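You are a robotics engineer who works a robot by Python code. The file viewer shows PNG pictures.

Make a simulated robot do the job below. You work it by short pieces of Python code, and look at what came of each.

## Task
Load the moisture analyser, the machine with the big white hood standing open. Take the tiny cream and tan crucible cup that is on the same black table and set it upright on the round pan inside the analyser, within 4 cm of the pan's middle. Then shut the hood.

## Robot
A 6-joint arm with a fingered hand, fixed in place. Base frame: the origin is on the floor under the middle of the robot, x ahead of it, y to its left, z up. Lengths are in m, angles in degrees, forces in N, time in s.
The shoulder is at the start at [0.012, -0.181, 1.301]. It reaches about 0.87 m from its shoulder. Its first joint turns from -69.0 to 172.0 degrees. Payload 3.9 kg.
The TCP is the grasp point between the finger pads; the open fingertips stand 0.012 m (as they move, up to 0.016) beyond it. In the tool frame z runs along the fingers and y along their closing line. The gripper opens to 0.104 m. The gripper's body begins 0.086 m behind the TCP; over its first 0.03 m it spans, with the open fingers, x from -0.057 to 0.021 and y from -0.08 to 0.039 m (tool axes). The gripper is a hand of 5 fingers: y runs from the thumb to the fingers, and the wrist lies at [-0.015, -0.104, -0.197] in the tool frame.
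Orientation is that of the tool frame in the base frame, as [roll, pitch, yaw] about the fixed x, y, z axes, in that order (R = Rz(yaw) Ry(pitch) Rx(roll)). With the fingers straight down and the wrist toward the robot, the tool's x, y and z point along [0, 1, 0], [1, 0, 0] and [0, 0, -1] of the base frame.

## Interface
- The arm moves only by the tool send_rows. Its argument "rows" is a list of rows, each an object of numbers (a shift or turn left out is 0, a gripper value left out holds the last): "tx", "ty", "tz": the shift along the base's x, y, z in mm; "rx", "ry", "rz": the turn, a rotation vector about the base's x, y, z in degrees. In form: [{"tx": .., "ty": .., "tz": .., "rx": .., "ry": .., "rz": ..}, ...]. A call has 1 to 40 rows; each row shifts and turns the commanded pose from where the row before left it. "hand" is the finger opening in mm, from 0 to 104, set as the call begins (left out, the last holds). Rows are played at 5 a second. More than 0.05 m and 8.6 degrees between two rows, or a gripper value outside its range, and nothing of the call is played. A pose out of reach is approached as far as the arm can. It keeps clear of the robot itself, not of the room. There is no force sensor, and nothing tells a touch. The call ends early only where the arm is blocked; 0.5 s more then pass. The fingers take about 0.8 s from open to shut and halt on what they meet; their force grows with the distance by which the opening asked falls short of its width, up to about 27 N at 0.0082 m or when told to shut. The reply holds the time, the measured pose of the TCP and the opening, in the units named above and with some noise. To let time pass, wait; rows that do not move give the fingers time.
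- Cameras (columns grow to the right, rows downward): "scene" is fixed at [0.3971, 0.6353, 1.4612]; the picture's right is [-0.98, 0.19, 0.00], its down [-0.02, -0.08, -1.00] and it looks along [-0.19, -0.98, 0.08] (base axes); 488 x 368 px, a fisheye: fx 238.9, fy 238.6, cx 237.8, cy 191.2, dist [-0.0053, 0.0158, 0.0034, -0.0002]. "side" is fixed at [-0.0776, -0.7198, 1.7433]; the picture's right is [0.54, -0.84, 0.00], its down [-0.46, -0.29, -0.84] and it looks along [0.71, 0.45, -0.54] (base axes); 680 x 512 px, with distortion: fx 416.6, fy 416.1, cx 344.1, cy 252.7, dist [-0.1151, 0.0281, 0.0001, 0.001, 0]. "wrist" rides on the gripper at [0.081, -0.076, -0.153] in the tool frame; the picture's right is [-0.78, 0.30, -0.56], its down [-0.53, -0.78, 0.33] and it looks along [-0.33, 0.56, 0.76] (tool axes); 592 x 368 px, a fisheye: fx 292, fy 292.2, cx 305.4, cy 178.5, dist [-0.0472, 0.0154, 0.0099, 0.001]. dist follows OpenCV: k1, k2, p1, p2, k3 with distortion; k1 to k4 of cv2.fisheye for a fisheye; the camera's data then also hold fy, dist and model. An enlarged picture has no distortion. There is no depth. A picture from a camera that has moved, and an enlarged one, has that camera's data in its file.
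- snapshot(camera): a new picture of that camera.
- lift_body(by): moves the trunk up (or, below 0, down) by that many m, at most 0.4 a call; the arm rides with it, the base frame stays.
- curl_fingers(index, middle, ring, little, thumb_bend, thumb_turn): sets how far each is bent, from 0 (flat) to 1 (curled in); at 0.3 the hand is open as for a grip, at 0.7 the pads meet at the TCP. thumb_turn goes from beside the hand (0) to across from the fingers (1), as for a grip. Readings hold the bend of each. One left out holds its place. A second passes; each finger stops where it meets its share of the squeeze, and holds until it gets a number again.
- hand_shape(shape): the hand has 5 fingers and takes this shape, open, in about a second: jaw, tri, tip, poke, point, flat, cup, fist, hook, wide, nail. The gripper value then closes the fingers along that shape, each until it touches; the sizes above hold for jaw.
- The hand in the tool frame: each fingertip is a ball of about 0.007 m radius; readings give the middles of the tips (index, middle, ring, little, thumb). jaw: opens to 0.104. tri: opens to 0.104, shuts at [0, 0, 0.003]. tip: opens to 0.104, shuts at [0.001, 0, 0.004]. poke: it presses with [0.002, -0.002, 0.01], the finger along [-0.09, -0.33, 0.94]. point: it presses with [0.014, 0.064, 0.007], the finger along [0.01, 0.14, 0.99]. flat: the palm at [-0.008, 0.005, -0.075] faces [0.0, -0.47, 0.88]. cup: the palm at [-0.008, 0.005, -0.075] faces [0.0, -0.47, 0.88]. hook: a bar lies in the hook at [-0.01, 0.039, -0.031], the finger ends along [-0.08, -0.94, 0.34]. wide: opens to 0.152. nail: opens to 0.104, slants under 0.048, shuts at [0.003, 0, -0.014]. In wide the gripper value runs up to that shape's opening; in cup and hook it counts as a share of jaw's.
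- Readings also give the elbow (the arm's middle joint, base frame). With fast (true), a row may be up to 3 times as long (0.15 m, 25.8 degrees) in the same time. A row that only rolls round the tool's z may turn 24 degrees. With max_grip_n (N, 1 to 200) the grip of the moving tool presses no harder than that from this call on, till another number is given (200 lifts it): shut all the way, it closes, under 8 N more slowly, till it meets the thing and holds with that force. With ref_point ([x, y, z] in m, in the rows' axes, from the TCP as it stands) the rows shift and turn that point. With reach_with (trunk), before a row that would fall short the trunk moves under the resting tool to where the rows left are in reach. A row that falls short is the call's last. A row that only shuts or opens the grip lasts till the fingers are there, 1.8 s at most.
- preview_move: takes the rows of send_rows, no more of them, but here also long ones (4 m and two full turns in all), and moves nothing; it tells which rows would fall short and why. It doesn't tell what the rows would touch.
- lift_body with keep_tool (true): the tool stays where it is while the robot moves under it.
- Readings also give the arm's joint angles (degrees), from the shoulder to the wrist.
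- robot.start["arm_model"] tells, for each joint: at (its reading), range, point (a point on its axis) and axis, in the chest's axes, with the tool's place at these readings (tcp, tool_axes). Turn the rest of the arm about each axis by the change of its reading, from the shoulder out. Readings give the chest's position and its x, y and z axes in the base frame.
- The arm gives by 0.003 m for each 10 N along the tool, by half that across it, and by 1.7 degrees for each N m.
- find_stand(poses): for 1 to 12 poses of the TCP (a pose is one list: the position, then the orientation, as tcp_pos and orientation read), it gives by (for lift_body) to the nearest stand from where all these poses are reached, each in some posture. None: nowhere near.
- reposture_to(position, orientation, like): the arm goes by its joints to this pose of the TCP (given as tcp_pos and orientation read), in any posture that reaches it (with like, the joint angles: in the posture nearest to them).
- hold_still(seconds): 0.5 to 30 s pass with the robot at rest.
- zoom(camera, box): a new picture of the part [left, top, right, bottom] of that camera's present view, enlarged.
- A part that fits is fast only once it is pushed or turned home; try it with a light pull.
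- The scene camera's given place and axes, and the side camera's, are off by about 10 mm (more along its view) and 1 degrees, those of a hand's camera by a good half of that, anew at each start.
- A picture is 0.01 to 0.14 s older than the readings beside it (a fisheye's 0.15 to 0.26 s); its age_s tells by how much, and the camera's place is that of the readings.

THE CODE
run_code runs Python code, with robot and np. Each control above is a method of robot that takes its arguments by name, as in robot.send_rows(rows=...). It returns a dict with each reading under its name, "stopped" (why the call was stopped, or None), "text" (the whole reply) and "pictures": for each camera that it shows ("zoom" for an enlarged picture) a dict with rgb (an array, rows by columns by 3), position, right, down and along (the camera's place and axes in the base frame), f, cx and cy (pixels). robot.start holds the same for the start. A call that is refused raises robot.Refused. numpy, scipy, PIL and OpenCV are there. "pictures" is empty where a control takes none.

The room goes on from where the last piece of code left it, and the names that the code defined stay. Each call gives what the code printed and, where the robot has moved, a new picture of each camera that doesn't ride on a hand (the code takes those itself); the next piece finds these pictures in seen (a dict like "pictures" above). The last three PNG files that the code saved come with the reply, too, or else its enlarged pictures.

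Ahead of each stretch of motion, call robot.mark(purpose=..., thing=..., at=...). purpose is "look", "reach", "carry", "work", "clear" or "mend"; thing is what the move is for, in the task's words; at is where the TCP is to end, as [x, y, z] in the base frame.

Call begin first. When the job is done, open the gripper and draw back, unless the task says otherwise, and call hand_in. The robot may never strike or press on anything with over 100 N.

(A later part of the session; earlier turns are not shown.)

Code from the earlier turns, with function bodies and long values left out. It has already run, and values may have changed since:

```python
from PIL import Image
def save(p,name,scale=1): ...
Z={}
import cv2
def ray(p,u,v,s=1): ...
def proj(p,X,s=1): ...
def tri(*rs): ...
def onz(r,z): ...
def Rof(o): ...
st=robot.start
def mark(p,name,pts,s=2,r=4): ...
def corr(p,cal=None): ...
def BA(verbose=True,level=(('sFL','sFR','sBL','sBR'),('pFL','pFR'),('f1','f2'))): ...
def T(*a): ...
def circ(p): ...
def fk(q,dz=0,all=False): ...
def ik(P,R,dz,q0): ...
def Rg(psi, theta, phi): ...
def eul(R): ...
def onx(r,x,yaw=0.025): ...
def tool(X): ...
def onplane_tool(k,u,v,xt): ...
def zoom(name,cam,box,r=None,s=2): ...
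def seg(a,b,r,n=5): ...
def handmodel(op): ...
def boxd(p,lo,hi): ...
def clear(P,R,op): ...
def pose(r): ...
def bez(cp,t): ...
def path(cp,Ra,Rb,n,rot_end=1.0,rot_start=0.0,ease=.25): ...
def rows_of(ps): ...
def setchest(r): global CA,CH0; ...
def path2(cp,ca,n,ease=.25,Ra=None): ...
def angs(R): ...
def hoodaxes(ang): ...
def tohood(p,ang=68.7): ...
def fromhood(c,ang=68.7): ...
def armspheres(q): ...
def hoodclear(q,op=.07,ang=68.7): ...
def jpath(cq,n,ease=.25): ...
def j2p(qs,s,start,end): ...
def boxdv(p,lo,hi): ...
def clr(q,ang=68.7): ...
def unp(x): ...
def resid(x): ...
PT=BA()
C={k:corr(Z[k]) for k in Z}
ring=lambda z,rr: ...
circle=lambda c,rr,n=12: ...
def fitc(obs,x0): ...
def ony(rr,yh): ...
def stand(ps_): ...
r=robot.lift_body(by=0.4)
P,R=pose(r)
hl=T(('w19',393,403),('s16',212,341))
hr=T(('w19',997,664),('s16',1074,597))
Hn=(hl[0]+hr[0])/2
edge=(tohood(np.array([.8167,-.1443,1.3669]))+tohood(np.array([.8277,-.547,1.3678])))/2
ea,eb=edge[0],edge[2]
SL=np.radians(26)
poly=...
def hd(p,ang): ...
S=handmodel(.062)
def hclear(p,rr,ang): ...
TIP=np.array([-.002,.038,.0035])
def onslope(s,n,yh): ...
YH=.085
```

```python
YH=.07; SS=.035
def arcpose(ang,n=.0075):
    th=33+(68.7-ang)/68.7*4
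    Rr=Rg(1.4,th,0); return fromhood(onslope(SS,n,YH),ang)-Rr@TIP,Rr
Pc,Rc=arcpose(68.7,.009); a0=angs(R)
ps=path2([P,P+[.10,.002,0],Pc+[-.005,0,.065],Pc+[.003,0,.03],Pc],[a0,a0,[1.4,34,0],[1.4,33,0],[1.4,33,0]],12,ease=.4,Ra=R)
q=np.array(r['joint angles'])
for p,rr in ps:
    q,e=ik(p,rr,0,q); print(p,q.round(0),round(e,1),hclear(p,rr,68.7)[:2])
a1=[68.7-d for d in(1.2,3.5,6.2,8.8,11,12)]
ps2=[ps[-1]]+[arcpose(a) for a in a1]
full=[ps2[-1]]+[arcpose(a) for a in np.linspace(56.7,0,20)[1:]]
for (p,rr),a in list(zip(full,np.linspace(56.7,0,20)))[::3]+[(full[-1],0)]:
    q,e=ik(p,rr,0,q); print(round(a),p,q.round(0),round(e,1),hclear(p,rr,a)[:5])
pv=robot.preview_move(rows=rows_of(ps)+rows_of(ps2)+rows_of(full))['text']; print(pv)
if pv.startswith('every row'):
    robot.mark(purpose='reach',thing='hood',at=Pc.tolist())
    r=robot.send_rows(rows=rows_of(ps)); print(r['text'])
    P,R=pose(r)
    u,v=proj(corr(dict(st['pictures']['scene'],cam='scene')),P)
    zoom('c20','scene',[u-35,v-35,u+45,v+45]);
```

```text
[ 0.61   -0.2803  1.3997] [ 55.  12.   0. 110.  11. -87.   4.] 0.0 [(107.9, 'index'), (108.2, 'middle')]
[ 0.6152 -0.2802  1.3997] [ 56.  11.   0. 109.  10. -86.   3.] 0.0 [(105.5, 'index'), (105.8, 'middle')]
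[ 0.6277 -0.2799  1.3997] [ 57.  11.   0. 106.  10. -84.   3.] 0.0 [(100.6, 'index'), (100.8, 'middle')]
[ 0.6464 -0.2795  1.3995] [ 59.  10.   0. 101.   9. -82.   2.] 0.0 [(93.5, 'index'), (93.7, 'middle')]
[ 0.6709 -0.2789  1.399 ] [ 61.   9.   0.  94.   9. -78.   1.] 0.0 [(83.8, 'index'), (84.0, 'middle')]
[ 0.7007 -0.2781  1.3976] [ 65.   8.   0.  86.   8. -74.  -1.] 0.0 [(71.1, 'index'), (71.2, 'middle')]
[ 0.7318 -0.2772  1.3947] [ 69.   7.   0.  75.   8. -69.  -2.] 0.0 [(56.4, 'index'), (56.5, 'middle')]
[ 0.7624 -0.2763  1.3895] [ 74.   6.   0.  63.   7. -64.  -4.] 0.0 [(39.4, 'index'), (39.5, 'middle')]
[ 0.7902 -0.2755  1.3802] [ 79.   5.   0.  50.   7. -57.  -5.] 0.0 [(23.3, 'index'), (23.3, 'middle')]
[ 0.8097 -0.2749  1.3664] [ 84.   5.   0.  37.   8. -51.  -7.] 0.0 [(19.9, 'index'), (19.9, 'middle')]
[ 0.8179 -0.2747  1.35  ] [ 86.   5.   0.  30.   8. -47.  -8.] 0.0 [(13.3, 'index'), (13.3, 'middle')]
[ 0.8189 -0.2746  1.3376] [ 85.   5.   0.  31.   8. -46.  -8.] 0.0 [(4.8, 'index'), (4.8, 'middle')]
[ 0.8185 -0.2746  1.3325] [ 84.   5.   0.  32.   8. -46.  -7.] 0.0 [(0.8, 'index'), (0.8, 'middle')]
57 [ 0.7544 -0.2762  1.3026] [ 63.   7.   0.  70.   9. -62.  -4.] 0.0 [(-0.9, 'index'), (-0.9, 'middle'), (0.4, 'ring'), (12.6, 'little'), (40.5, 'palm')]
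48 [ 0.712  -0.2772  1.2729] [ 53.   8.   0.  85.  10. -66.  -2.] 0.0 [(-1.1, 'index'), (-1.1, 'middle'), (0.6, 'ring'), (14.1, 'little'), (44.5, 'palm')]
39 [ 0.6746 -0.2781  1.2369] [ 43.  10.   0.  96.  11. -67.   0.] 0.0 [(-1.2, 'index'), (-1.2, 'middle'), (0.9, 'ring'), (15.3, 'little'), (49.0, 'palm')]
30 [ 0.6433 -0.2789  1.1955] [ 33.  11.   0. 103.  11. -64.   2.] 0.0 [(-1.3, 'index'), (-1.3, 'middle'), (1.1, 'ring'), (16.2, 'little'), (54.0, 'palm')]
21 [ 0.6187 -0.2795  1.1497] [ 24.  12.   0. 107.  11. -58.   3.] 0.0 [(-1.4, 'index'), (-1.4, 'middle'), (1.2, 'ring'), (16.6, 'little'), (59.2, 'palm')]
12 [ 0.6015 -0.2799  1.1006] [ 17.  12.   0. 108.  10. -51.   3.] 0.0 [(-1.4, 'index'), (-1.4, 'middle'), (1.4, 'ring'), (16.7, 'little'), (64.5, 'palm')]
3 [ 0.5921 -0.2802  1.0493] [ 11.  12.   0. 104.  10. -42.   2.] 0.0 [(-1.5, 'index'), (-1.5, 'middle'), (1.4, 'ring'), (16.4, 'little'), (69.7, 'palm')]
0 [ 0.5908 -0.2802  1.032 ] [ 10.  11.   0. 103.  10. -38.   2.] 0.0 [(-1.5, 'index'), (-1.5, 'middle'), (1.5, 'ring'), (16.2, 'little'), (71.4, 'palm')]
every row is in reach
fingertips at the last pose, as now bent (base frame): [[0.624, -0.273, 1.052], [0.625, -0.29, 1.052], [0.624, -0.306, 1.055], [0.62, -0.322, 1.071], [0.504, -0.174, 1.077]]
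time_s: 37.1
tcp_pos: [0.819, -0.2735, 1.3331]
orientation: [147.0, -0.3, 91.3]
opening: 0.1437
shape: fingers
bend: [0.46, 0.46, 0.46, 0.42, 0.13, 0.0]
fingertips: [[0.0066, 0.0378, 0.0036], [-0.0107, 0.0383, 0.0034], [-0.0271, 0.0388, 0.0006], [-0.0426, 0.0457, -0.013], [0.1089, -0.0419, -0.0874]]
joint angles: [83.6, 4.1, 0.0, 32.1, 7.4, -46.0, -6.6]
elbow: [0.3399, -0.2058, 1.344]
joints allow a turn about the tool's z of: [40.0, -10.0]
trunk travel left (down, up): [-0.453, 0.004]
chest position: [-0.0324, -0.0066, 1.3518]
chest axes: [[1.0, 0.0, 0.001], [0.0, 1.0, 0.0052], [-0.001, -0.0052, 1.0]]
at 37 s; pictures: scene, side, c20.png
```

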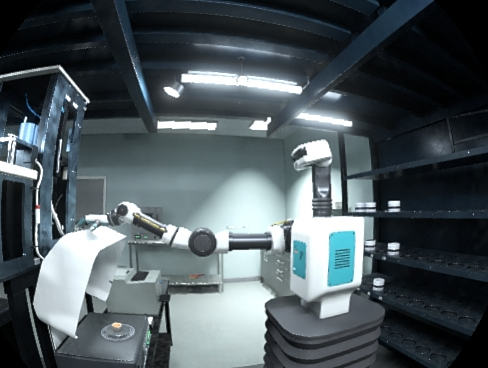

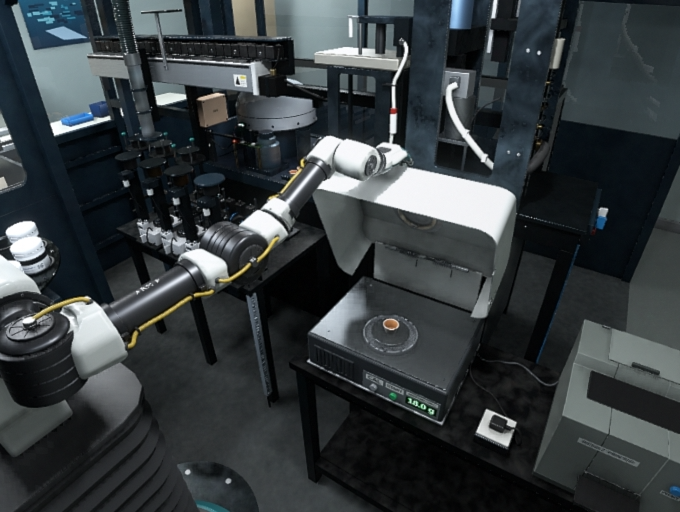

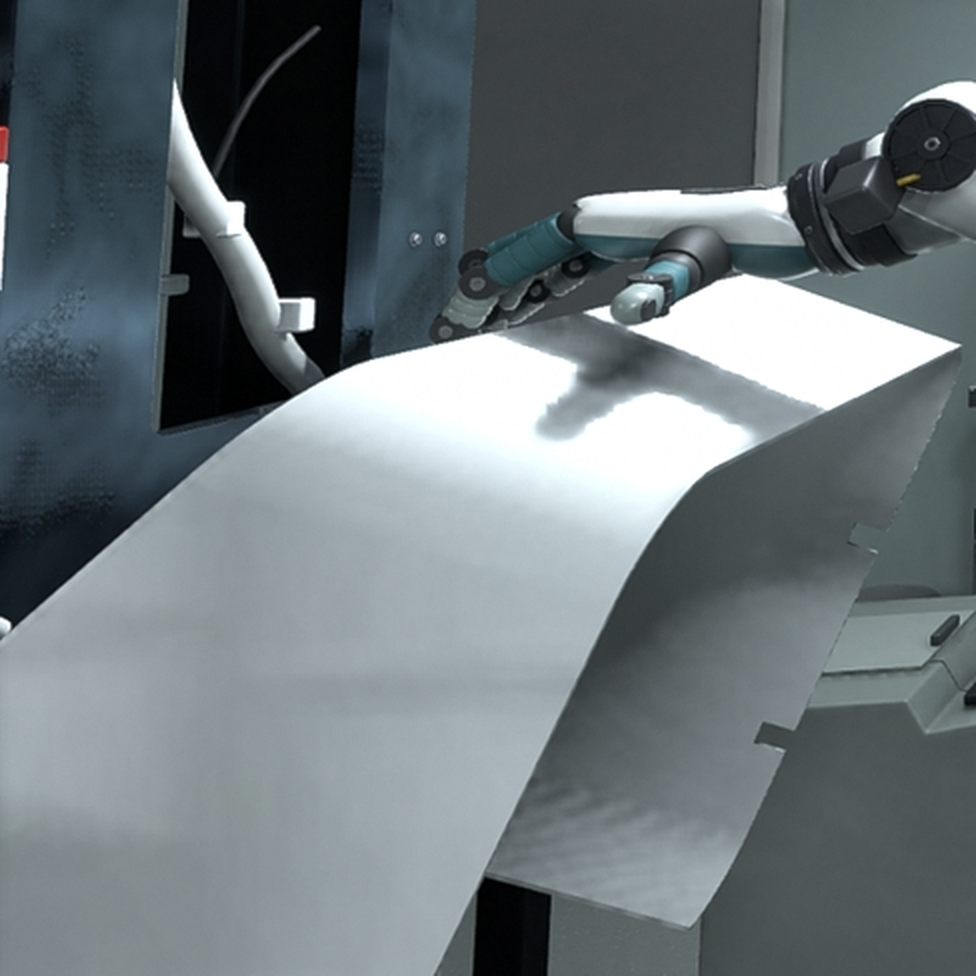

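```python
robot.mark(purpose='work',thing='hood',at=arcpose(0)[0].tolist())
r=robot.send_rows(rows=rows_of([(P,R)]+ps2[1:])); print(r['text']); P,R=pose(r); print(ps2[-1][0])
def hoodpts(ang): return [fromhood(np.array(c),ang) for c in([ea,.2,eb],[ea,-.195,eb],[ea,.2,-.137],[ea,-.195,-.137],[.211,-.235,-.134],[.078,-.234,-.134])]
zoom('c21','scene',[40,195,170,325]); mark(C['c21'],'c21.png',hoodpts(56.7))
```

```text
time_s: 38.8
tcp_pos: [0.7554, -0.2768, 1.3011]
orientation: [146.3, 0.1, 91.3]
opening: 0.1436
shape: fingers
bend: [0.45, 0.45, 0.46, 0.42, 0.12, 0.0]
fingertips: [[0.0057, 0.039, 0.004], [-0.0107, 0.0398, 0.0033], [-0.0271, 0.0388, 0.0006], [-0.0426, 0.0457, -0.013], [0.1082, -0.0422, -0.0876]]
joint angles: [63.1, 5.7, 0.0, 69.1, 7.7, -61.8, -3.7]
elbow: [0.3178, -0.2127, 1.2277]
joints allow a turn about the tool's z of: [90.0, -60.0]
trunk travel left (down, up): [-0.453, 0.004]
chest position: [-0.0326, -0.0066, 1.3518]
chest axes: [[1.0, -0.0001, 0.0011], [0.0001, 1.0, 0.0052], [-0.0011, -0.0052, 1.0]]
[ 0.7544 -0.2762  1.3026]
at 39 s; pictures: scene, side, c21.png
```

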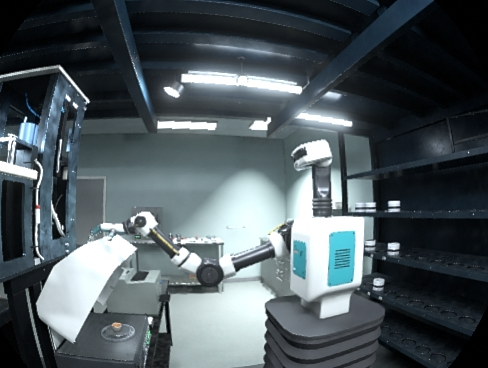

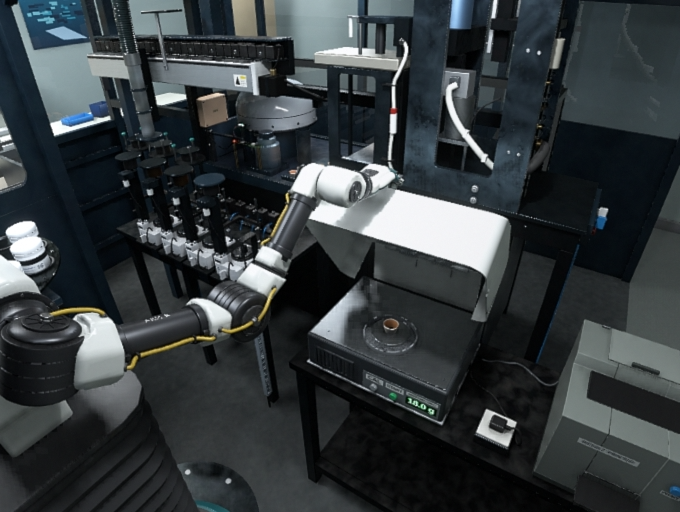

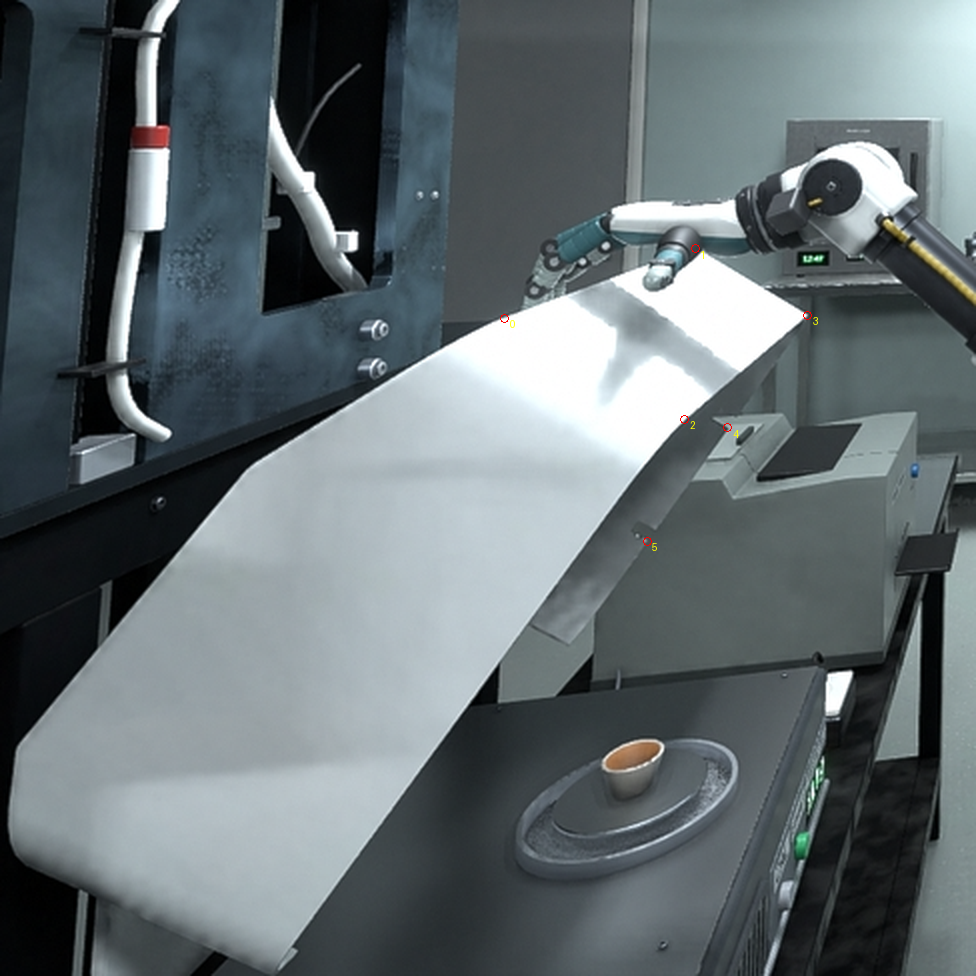

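```python
n=26; u=(np.arange(n)+.5)/n; v=np.minimum(np.clip(u/.15,0,1),np.clip((1-u)/.4,0.12,1))**.9; s=np.cumsum(v)/v.sum()
al=56.7+(0.6-56.7)*s; print(np.round(al,1))
rows=rows_of([ps2[-1]]+[arcpose(a) for a in al])
robot.mark(purpose='work',thing='hood',at=arcpose(0.6)[0].tolist())
r=robot.send_rows(rows=rows); print(r['text']); P,R=pose(r); print(arcpose(.6)[0])
zoom('c22','scene',[40,260,180,368]); mark(C['c22'],'c22.png',hoodpts(0))
zoom('s22','side',[290,240,510,440]); mark(C['s22'],'s22.png',hoodpts(0))
```

```text
[56.2 55.  53.1 50.4 47.5 44.6 41.7 38.8 35.9 33.  30.1 27.2 24.3 21.4
 18.5 15.6 12.9 10.5  8.3  6.4  4.8  3.4  2.3  1.5  1.   0.6]
time_s: 44.6
tcp_pos: [0.5916, -0.2812, 1.0361]
orientation: [143.2, 0.3, 91.6]
opening: 0.1444
shape: fingers
bend: [0.46, 0.46, 0.46, 0.42, 0.1, 0.0]
fingertips: [[0.0055, 0.0387, 0.0039], [-0.0105, 0.0378, 0.0041], [-0.0271, 0.0388, 0.0006], [-0.0426, 0.0457, -0.013], [0.1077, -0.044, -0.0883]]
joint angles: [10.9, 10.0, 0.0, 102.4, 9.2, -39.4, 0.7]
elbow: [0.103, -0.2386, 1.0373]
joints allow a turn about the tool's z of: [170.0, -150.0]
trunk travel left (down, up): [-0.453, 0.004]
chest position: [-0.0328, -0.0078, 1.352]
chest axes: [[1.0, 0.0, 0.0019], [0.0, 1.0, 0.0053], [-0.0019, -0.0053, 1.0]]
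[ 0.591  -0.2802  1.0355]
at 45 s; pictures: scene, side, c22.png, s22.png
```

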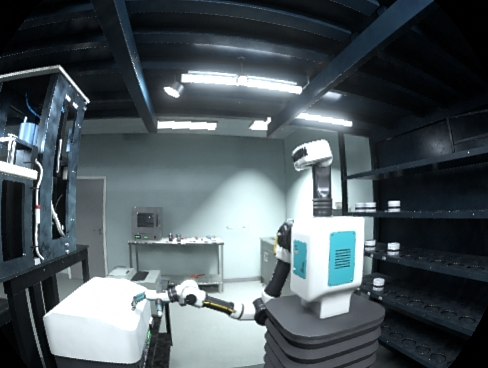

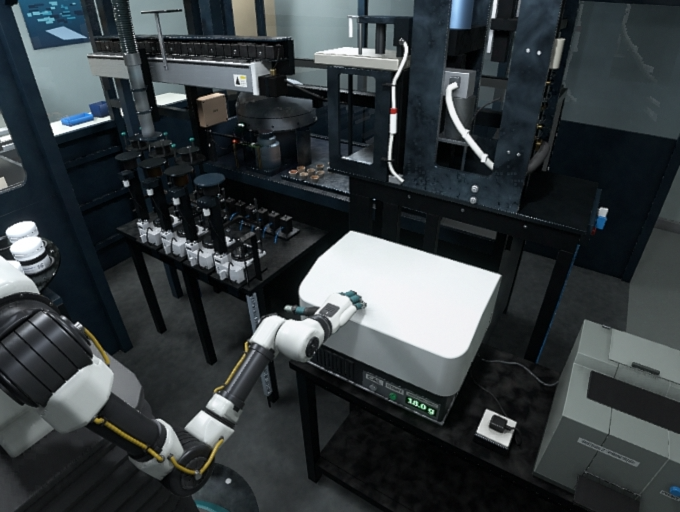

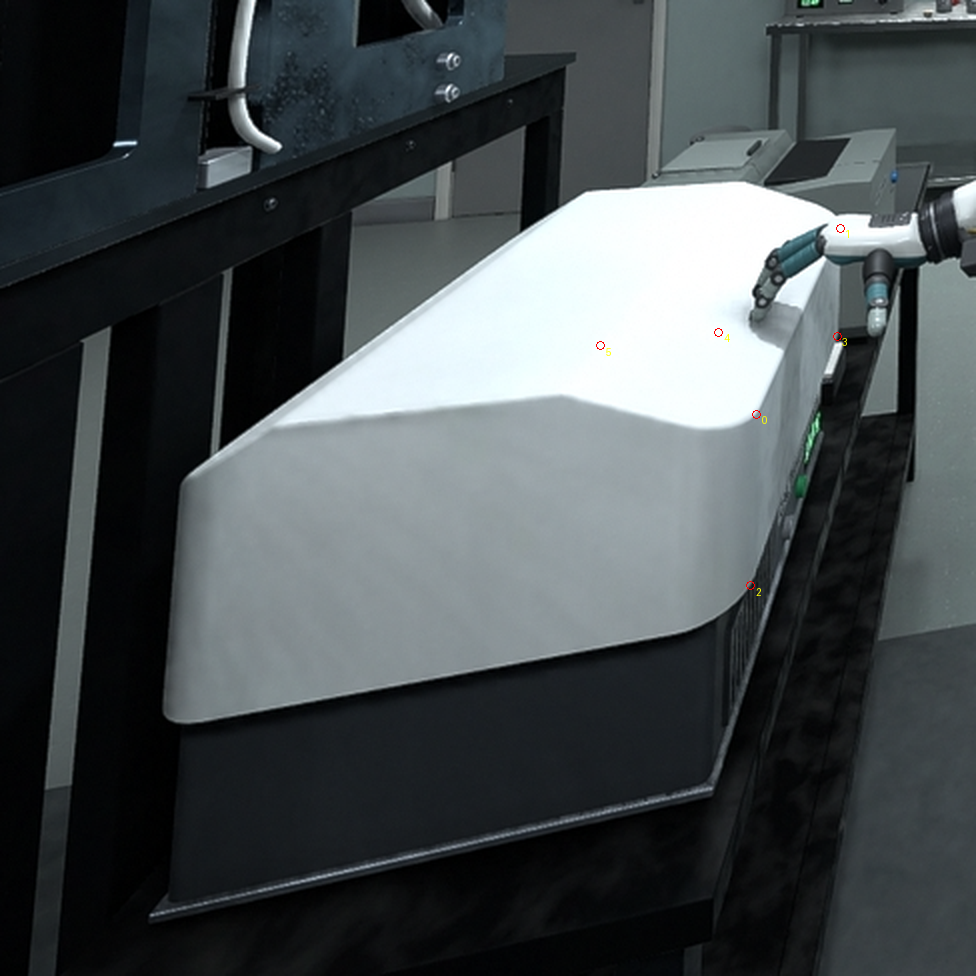

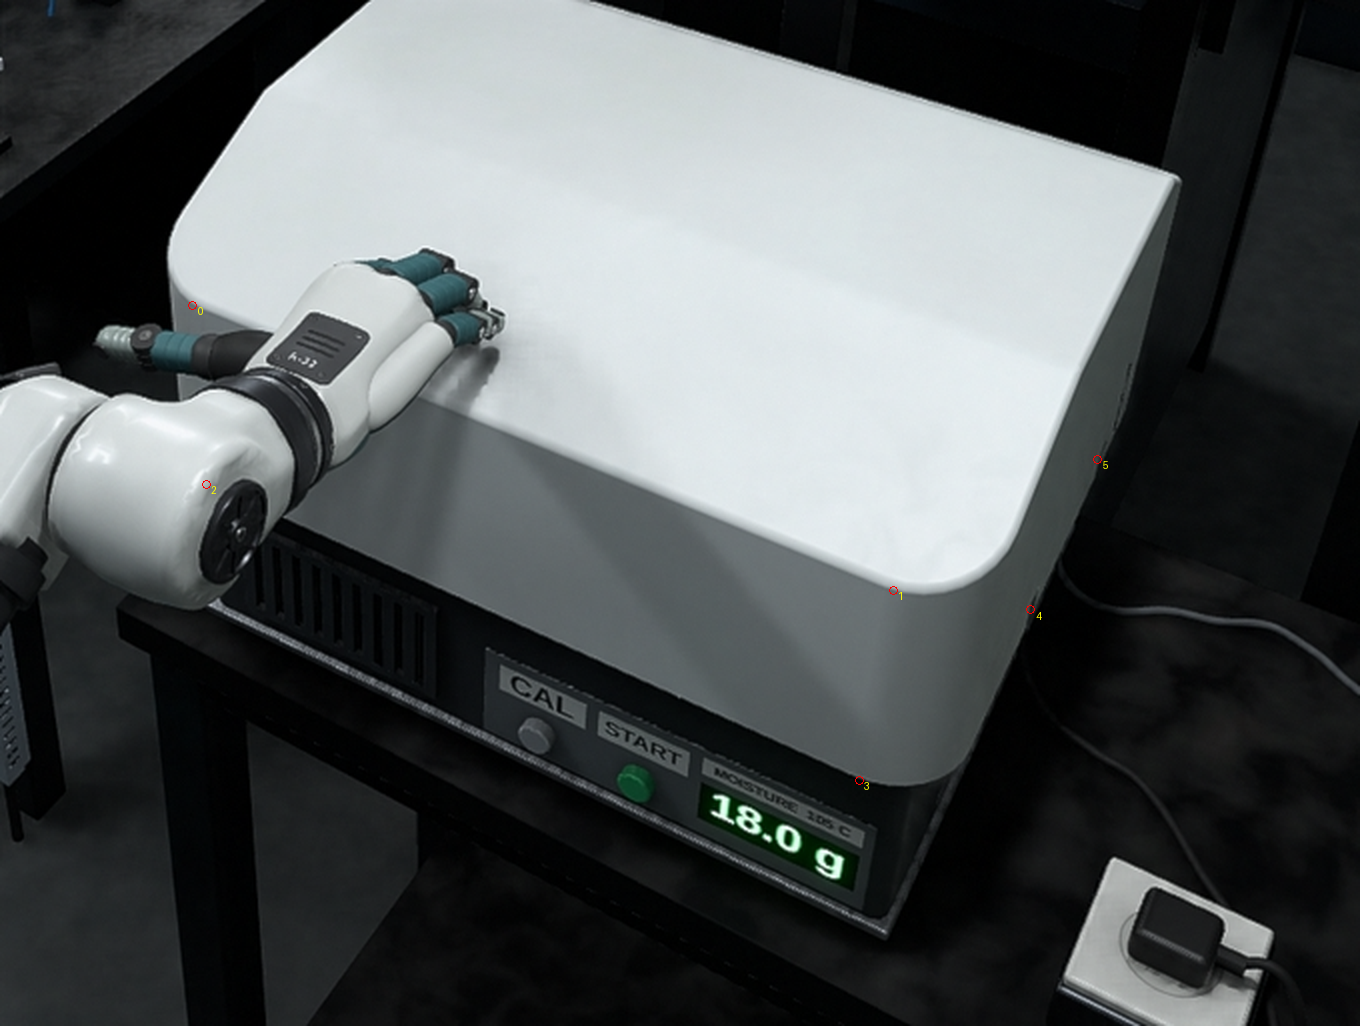

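```python
zoom('s23a','side',[420,370,470,410],s=1)
robot.mark(purpose='work',thing='hood',at=(P+[0,0,-.007]).tolist())
r=robot.send_rows(rows=[dict(tz=-2.5),dict(tz=-2.5),dict(tz=-2.0)]); print(r['text']); P,R=pose(r)
zoom('s23b','side',[420,370,470,410],s=1)
a=Z['s23a']['rgb']; b=Z['s23b']['rgb']
Image.fromarray(np.hstack([a,b])).save('cmp.png')
def edge_v(img,u,v0,v1):
    col=img[v0:v1,u-3:u+4].astype(float).mean((1,2)); g=np.diff(cv2.GaussianBlur(col[:,None],(1,5),1)[:,0]); return v0+int(np.argmin(g))+.5
for k in('s23a','s23b'):
    for yh in(-.17,):
        uv=proj(C[k],fromhood(np.array([ea,yh,-.137]),0)); v=edge_v(Z[k]['rgb'],int(uv[0]),int(uv[1])-40,int(uv[1])+40)
        print(k,uv,v,'px/deg',proj(C[k],fromhood(np.array([ea,yh,-.137]),1))-uv)
```

```text
time_s: 45.7
tcp_pos: [0.5907, -0.2795, 1.0346]
orientation: [141.9, 0.5, 91.5]
opening: 0.1445
shape: fingers
bend: [0.46, 0.46, 0.46, 0.42, 0.1, 0.0]
fingertips: [[0.0055, 0.0387, 0.0039], [-0.0113, 0.0382, 0.0044], [-0.0271, 0.0388, 0.0006], [-0.0426, 0.0457, -0.013], [0.1077, -0.044, -0.0883]]
joint angles: [10.3, 10.0, 0.0, 102.0, 9.2, -37.1, 0.6]
elbow: [0.0967, -0.2395, 1.032]
joints allow a turn about the tool's z of: [170.0, -160.0]
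trunk travel left (down, up): [-0.453, 0.004]
chest position: [-0.0344, -0.0068, 1.3516]
chest axes: [[1.0, 0.0, 0.0027], [-0.0001, 1.0, 0.0049], [-0.0027, -0.0049, 1.0]]
s23a [126.0485 263.1044] 259.5 px/deg [ -1.1007 -12.2025]
s23b [126.0485 263.1044] 259.5 px/deg [ -1.1007 -12.2025]
at 46 s; pictures: scene, side, s23a.png, s23b.png, cmp.png
```

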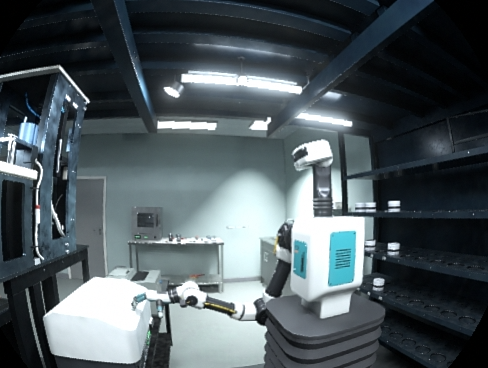

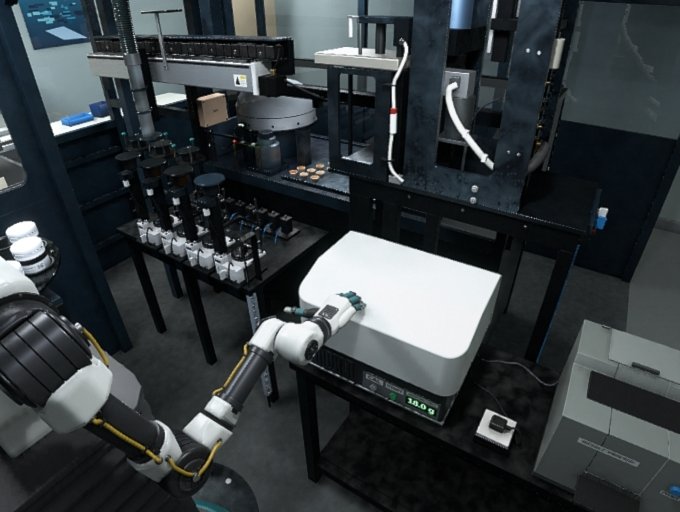

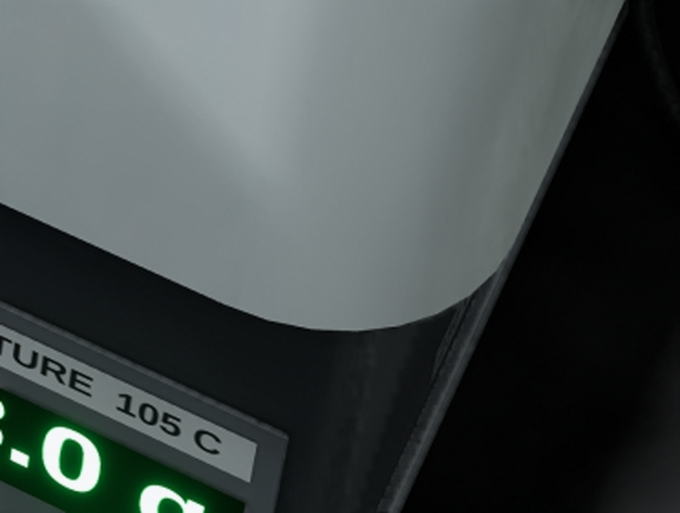

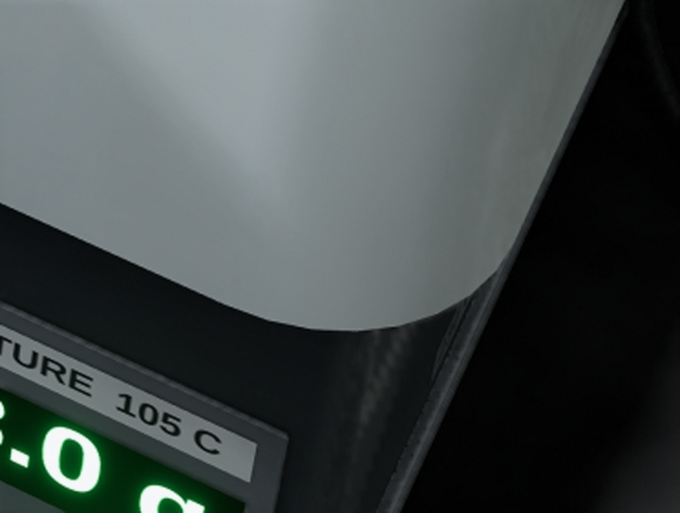

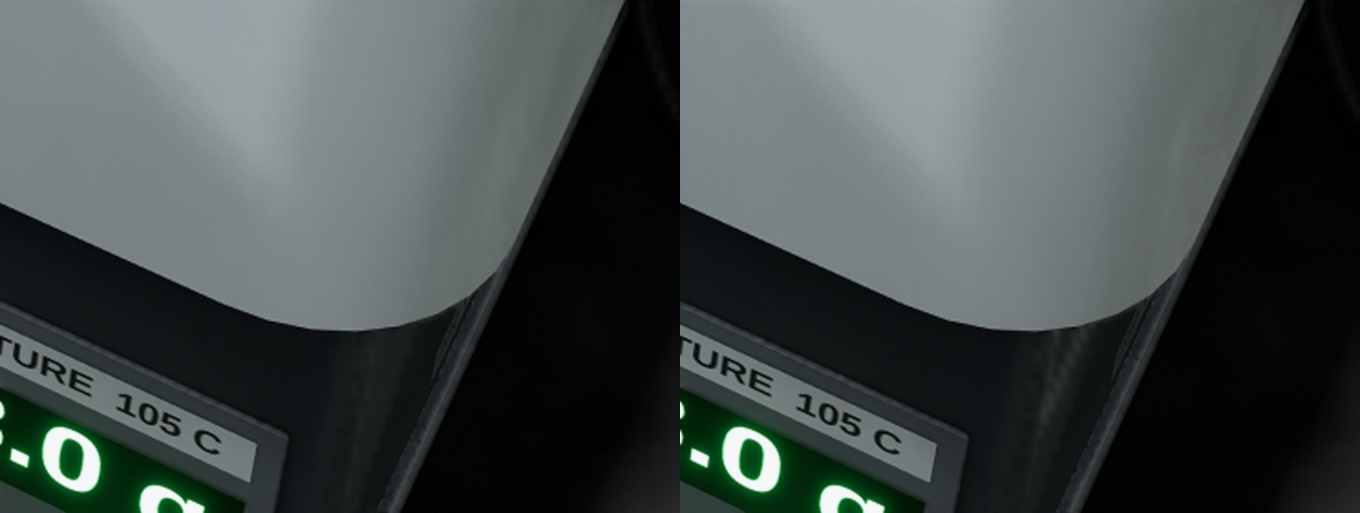

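```python
Pcmd=P+[0,0,-.0055]; END=np.array([.47,-.28,1.13]); Rc=arcpose(.6)[1]
ps=path([Pcmd,Pcmd+[-.01,0,.06],END],Rc,Rc,9,ease=.4); rows=rows_of(ps)
pv=robot.preview_move(rows=rows)['text']; print(pv)
if pv.startswith('every row'):
    robot.mark(purpose='clear',thing='hood',at=END.tolist())
    r=robot.send_rows(rows=rows); print(r['text'])
    r=robot.hold_still(seconds=1.5)
    zoom('s24a','side',[420,370,470,410],s=1)
    k='s24a'; uv=proj(C[k],fromhood(np.array([ea,-.17,-.137]),0)); print(edge_v(Z[k]['rgb'],int(uv[0]),int(uv[1])-40,int(uv[1])+40))
    zoom('s24','side',[280,220,560,470]); zoom('c24','scene',[40,260,180,368],s=1.5)
```

```text
every row is in reach
fingertips at the last pose, as now bent (base frame): [[0.503, -0.274, 1.149], [0.504, -0.292, 1.149], [0.503, -0.307, 1.152], [0.499, -0.323, 1.168], [0.381, -0.175, 1.173]]
time_s: 48.5
tcp_pos: [0.4702, -0.2818, 1.1286]
orientation: [142.9, 0.2, 91.5]
opening: 0.1445
shape: fingers
bend: [0.46, 0.46, 0.46, 0.42, 0.1, 0.0]
fingertips: [[0.0055, 0.0387, 0.0039], [-0.0114, 0.0386, 0.004], [-0.0271, 0.0388, 0.0006], [-0.0426, 0.0457, -0.013], [0.1077, -0.044, -0.0883]]
joint angles: [-4.5, 23.9, 0.0, 134.8, 7.2, -55.0, 18.5]
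elbow: [0.0157, -0.3143, 1.045]
joints allow a turn about the tool's z of: [30.0, -120.0]
trunk travel left (down, up): [-0.453, 0.004]
chest position: [-0.0334, -0.0078, 1.3515]
chest axes: [[1.0, 0.0, 0.0022], [0.0, 1.0, 0.0055], [-0.0022, -0.0055, 1.0]]
259.5
at 50 s; pictures: scene, side, s24a.png, s24.png, c24.png
```

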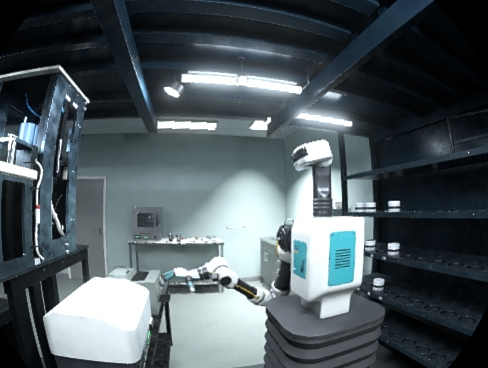

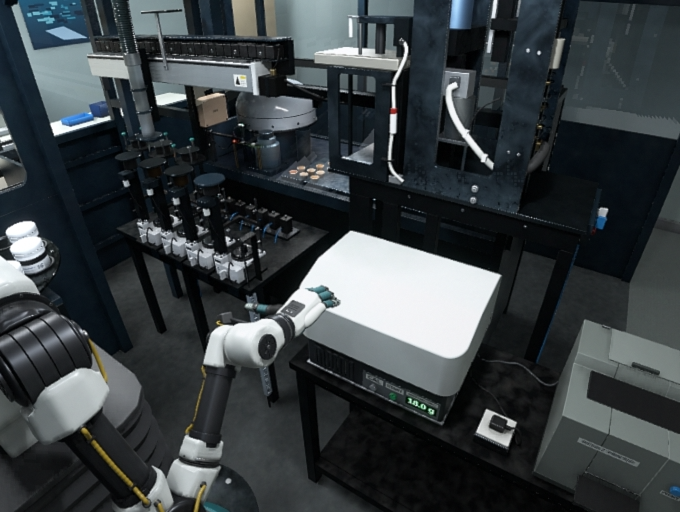

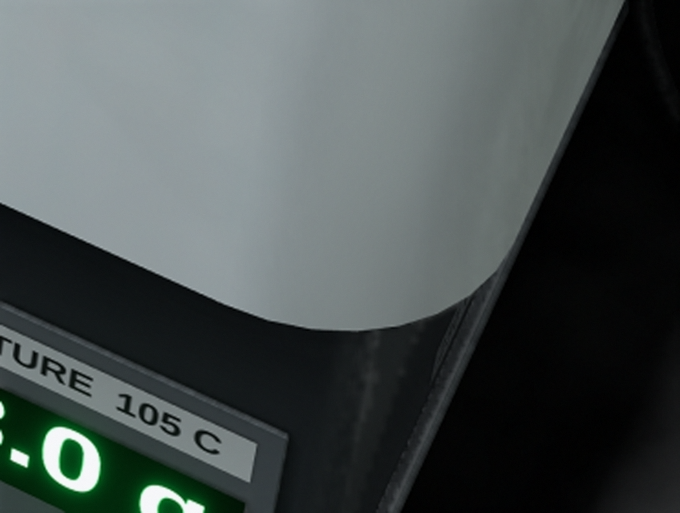

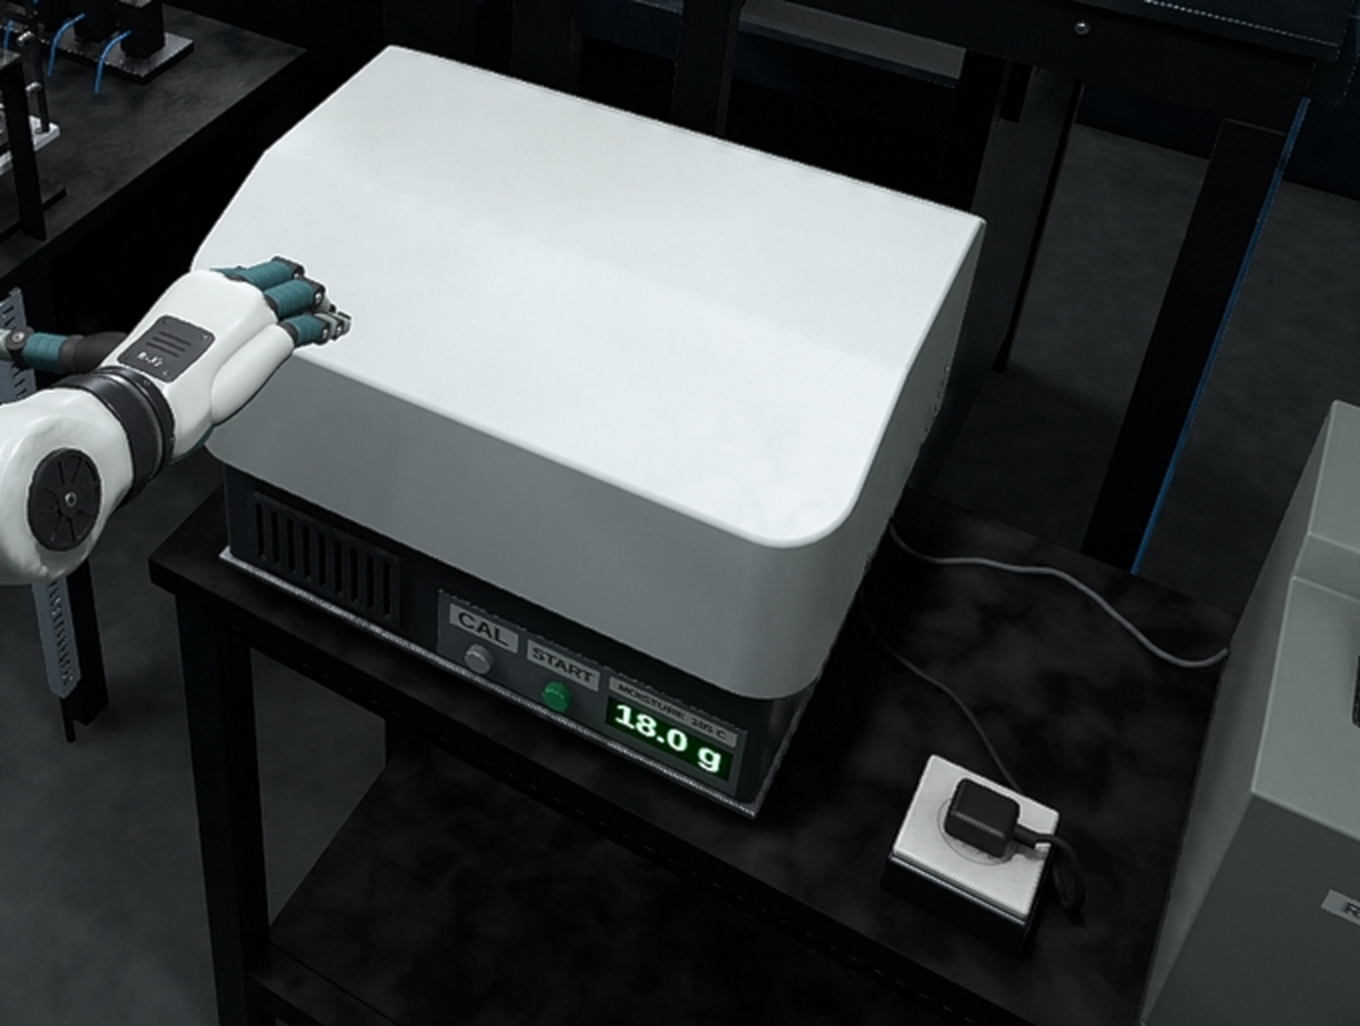

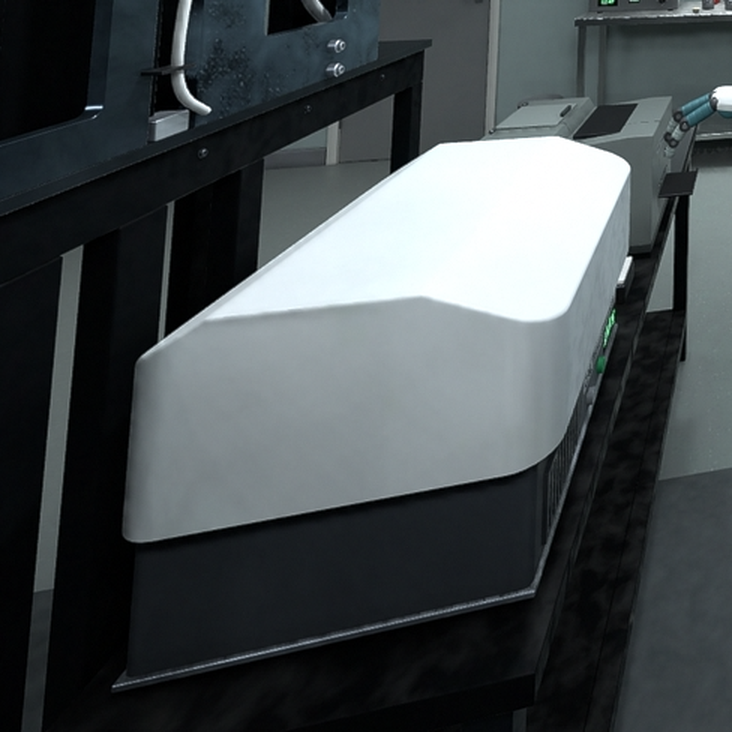

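Request:
hand_in()

```text
Handed in.
```

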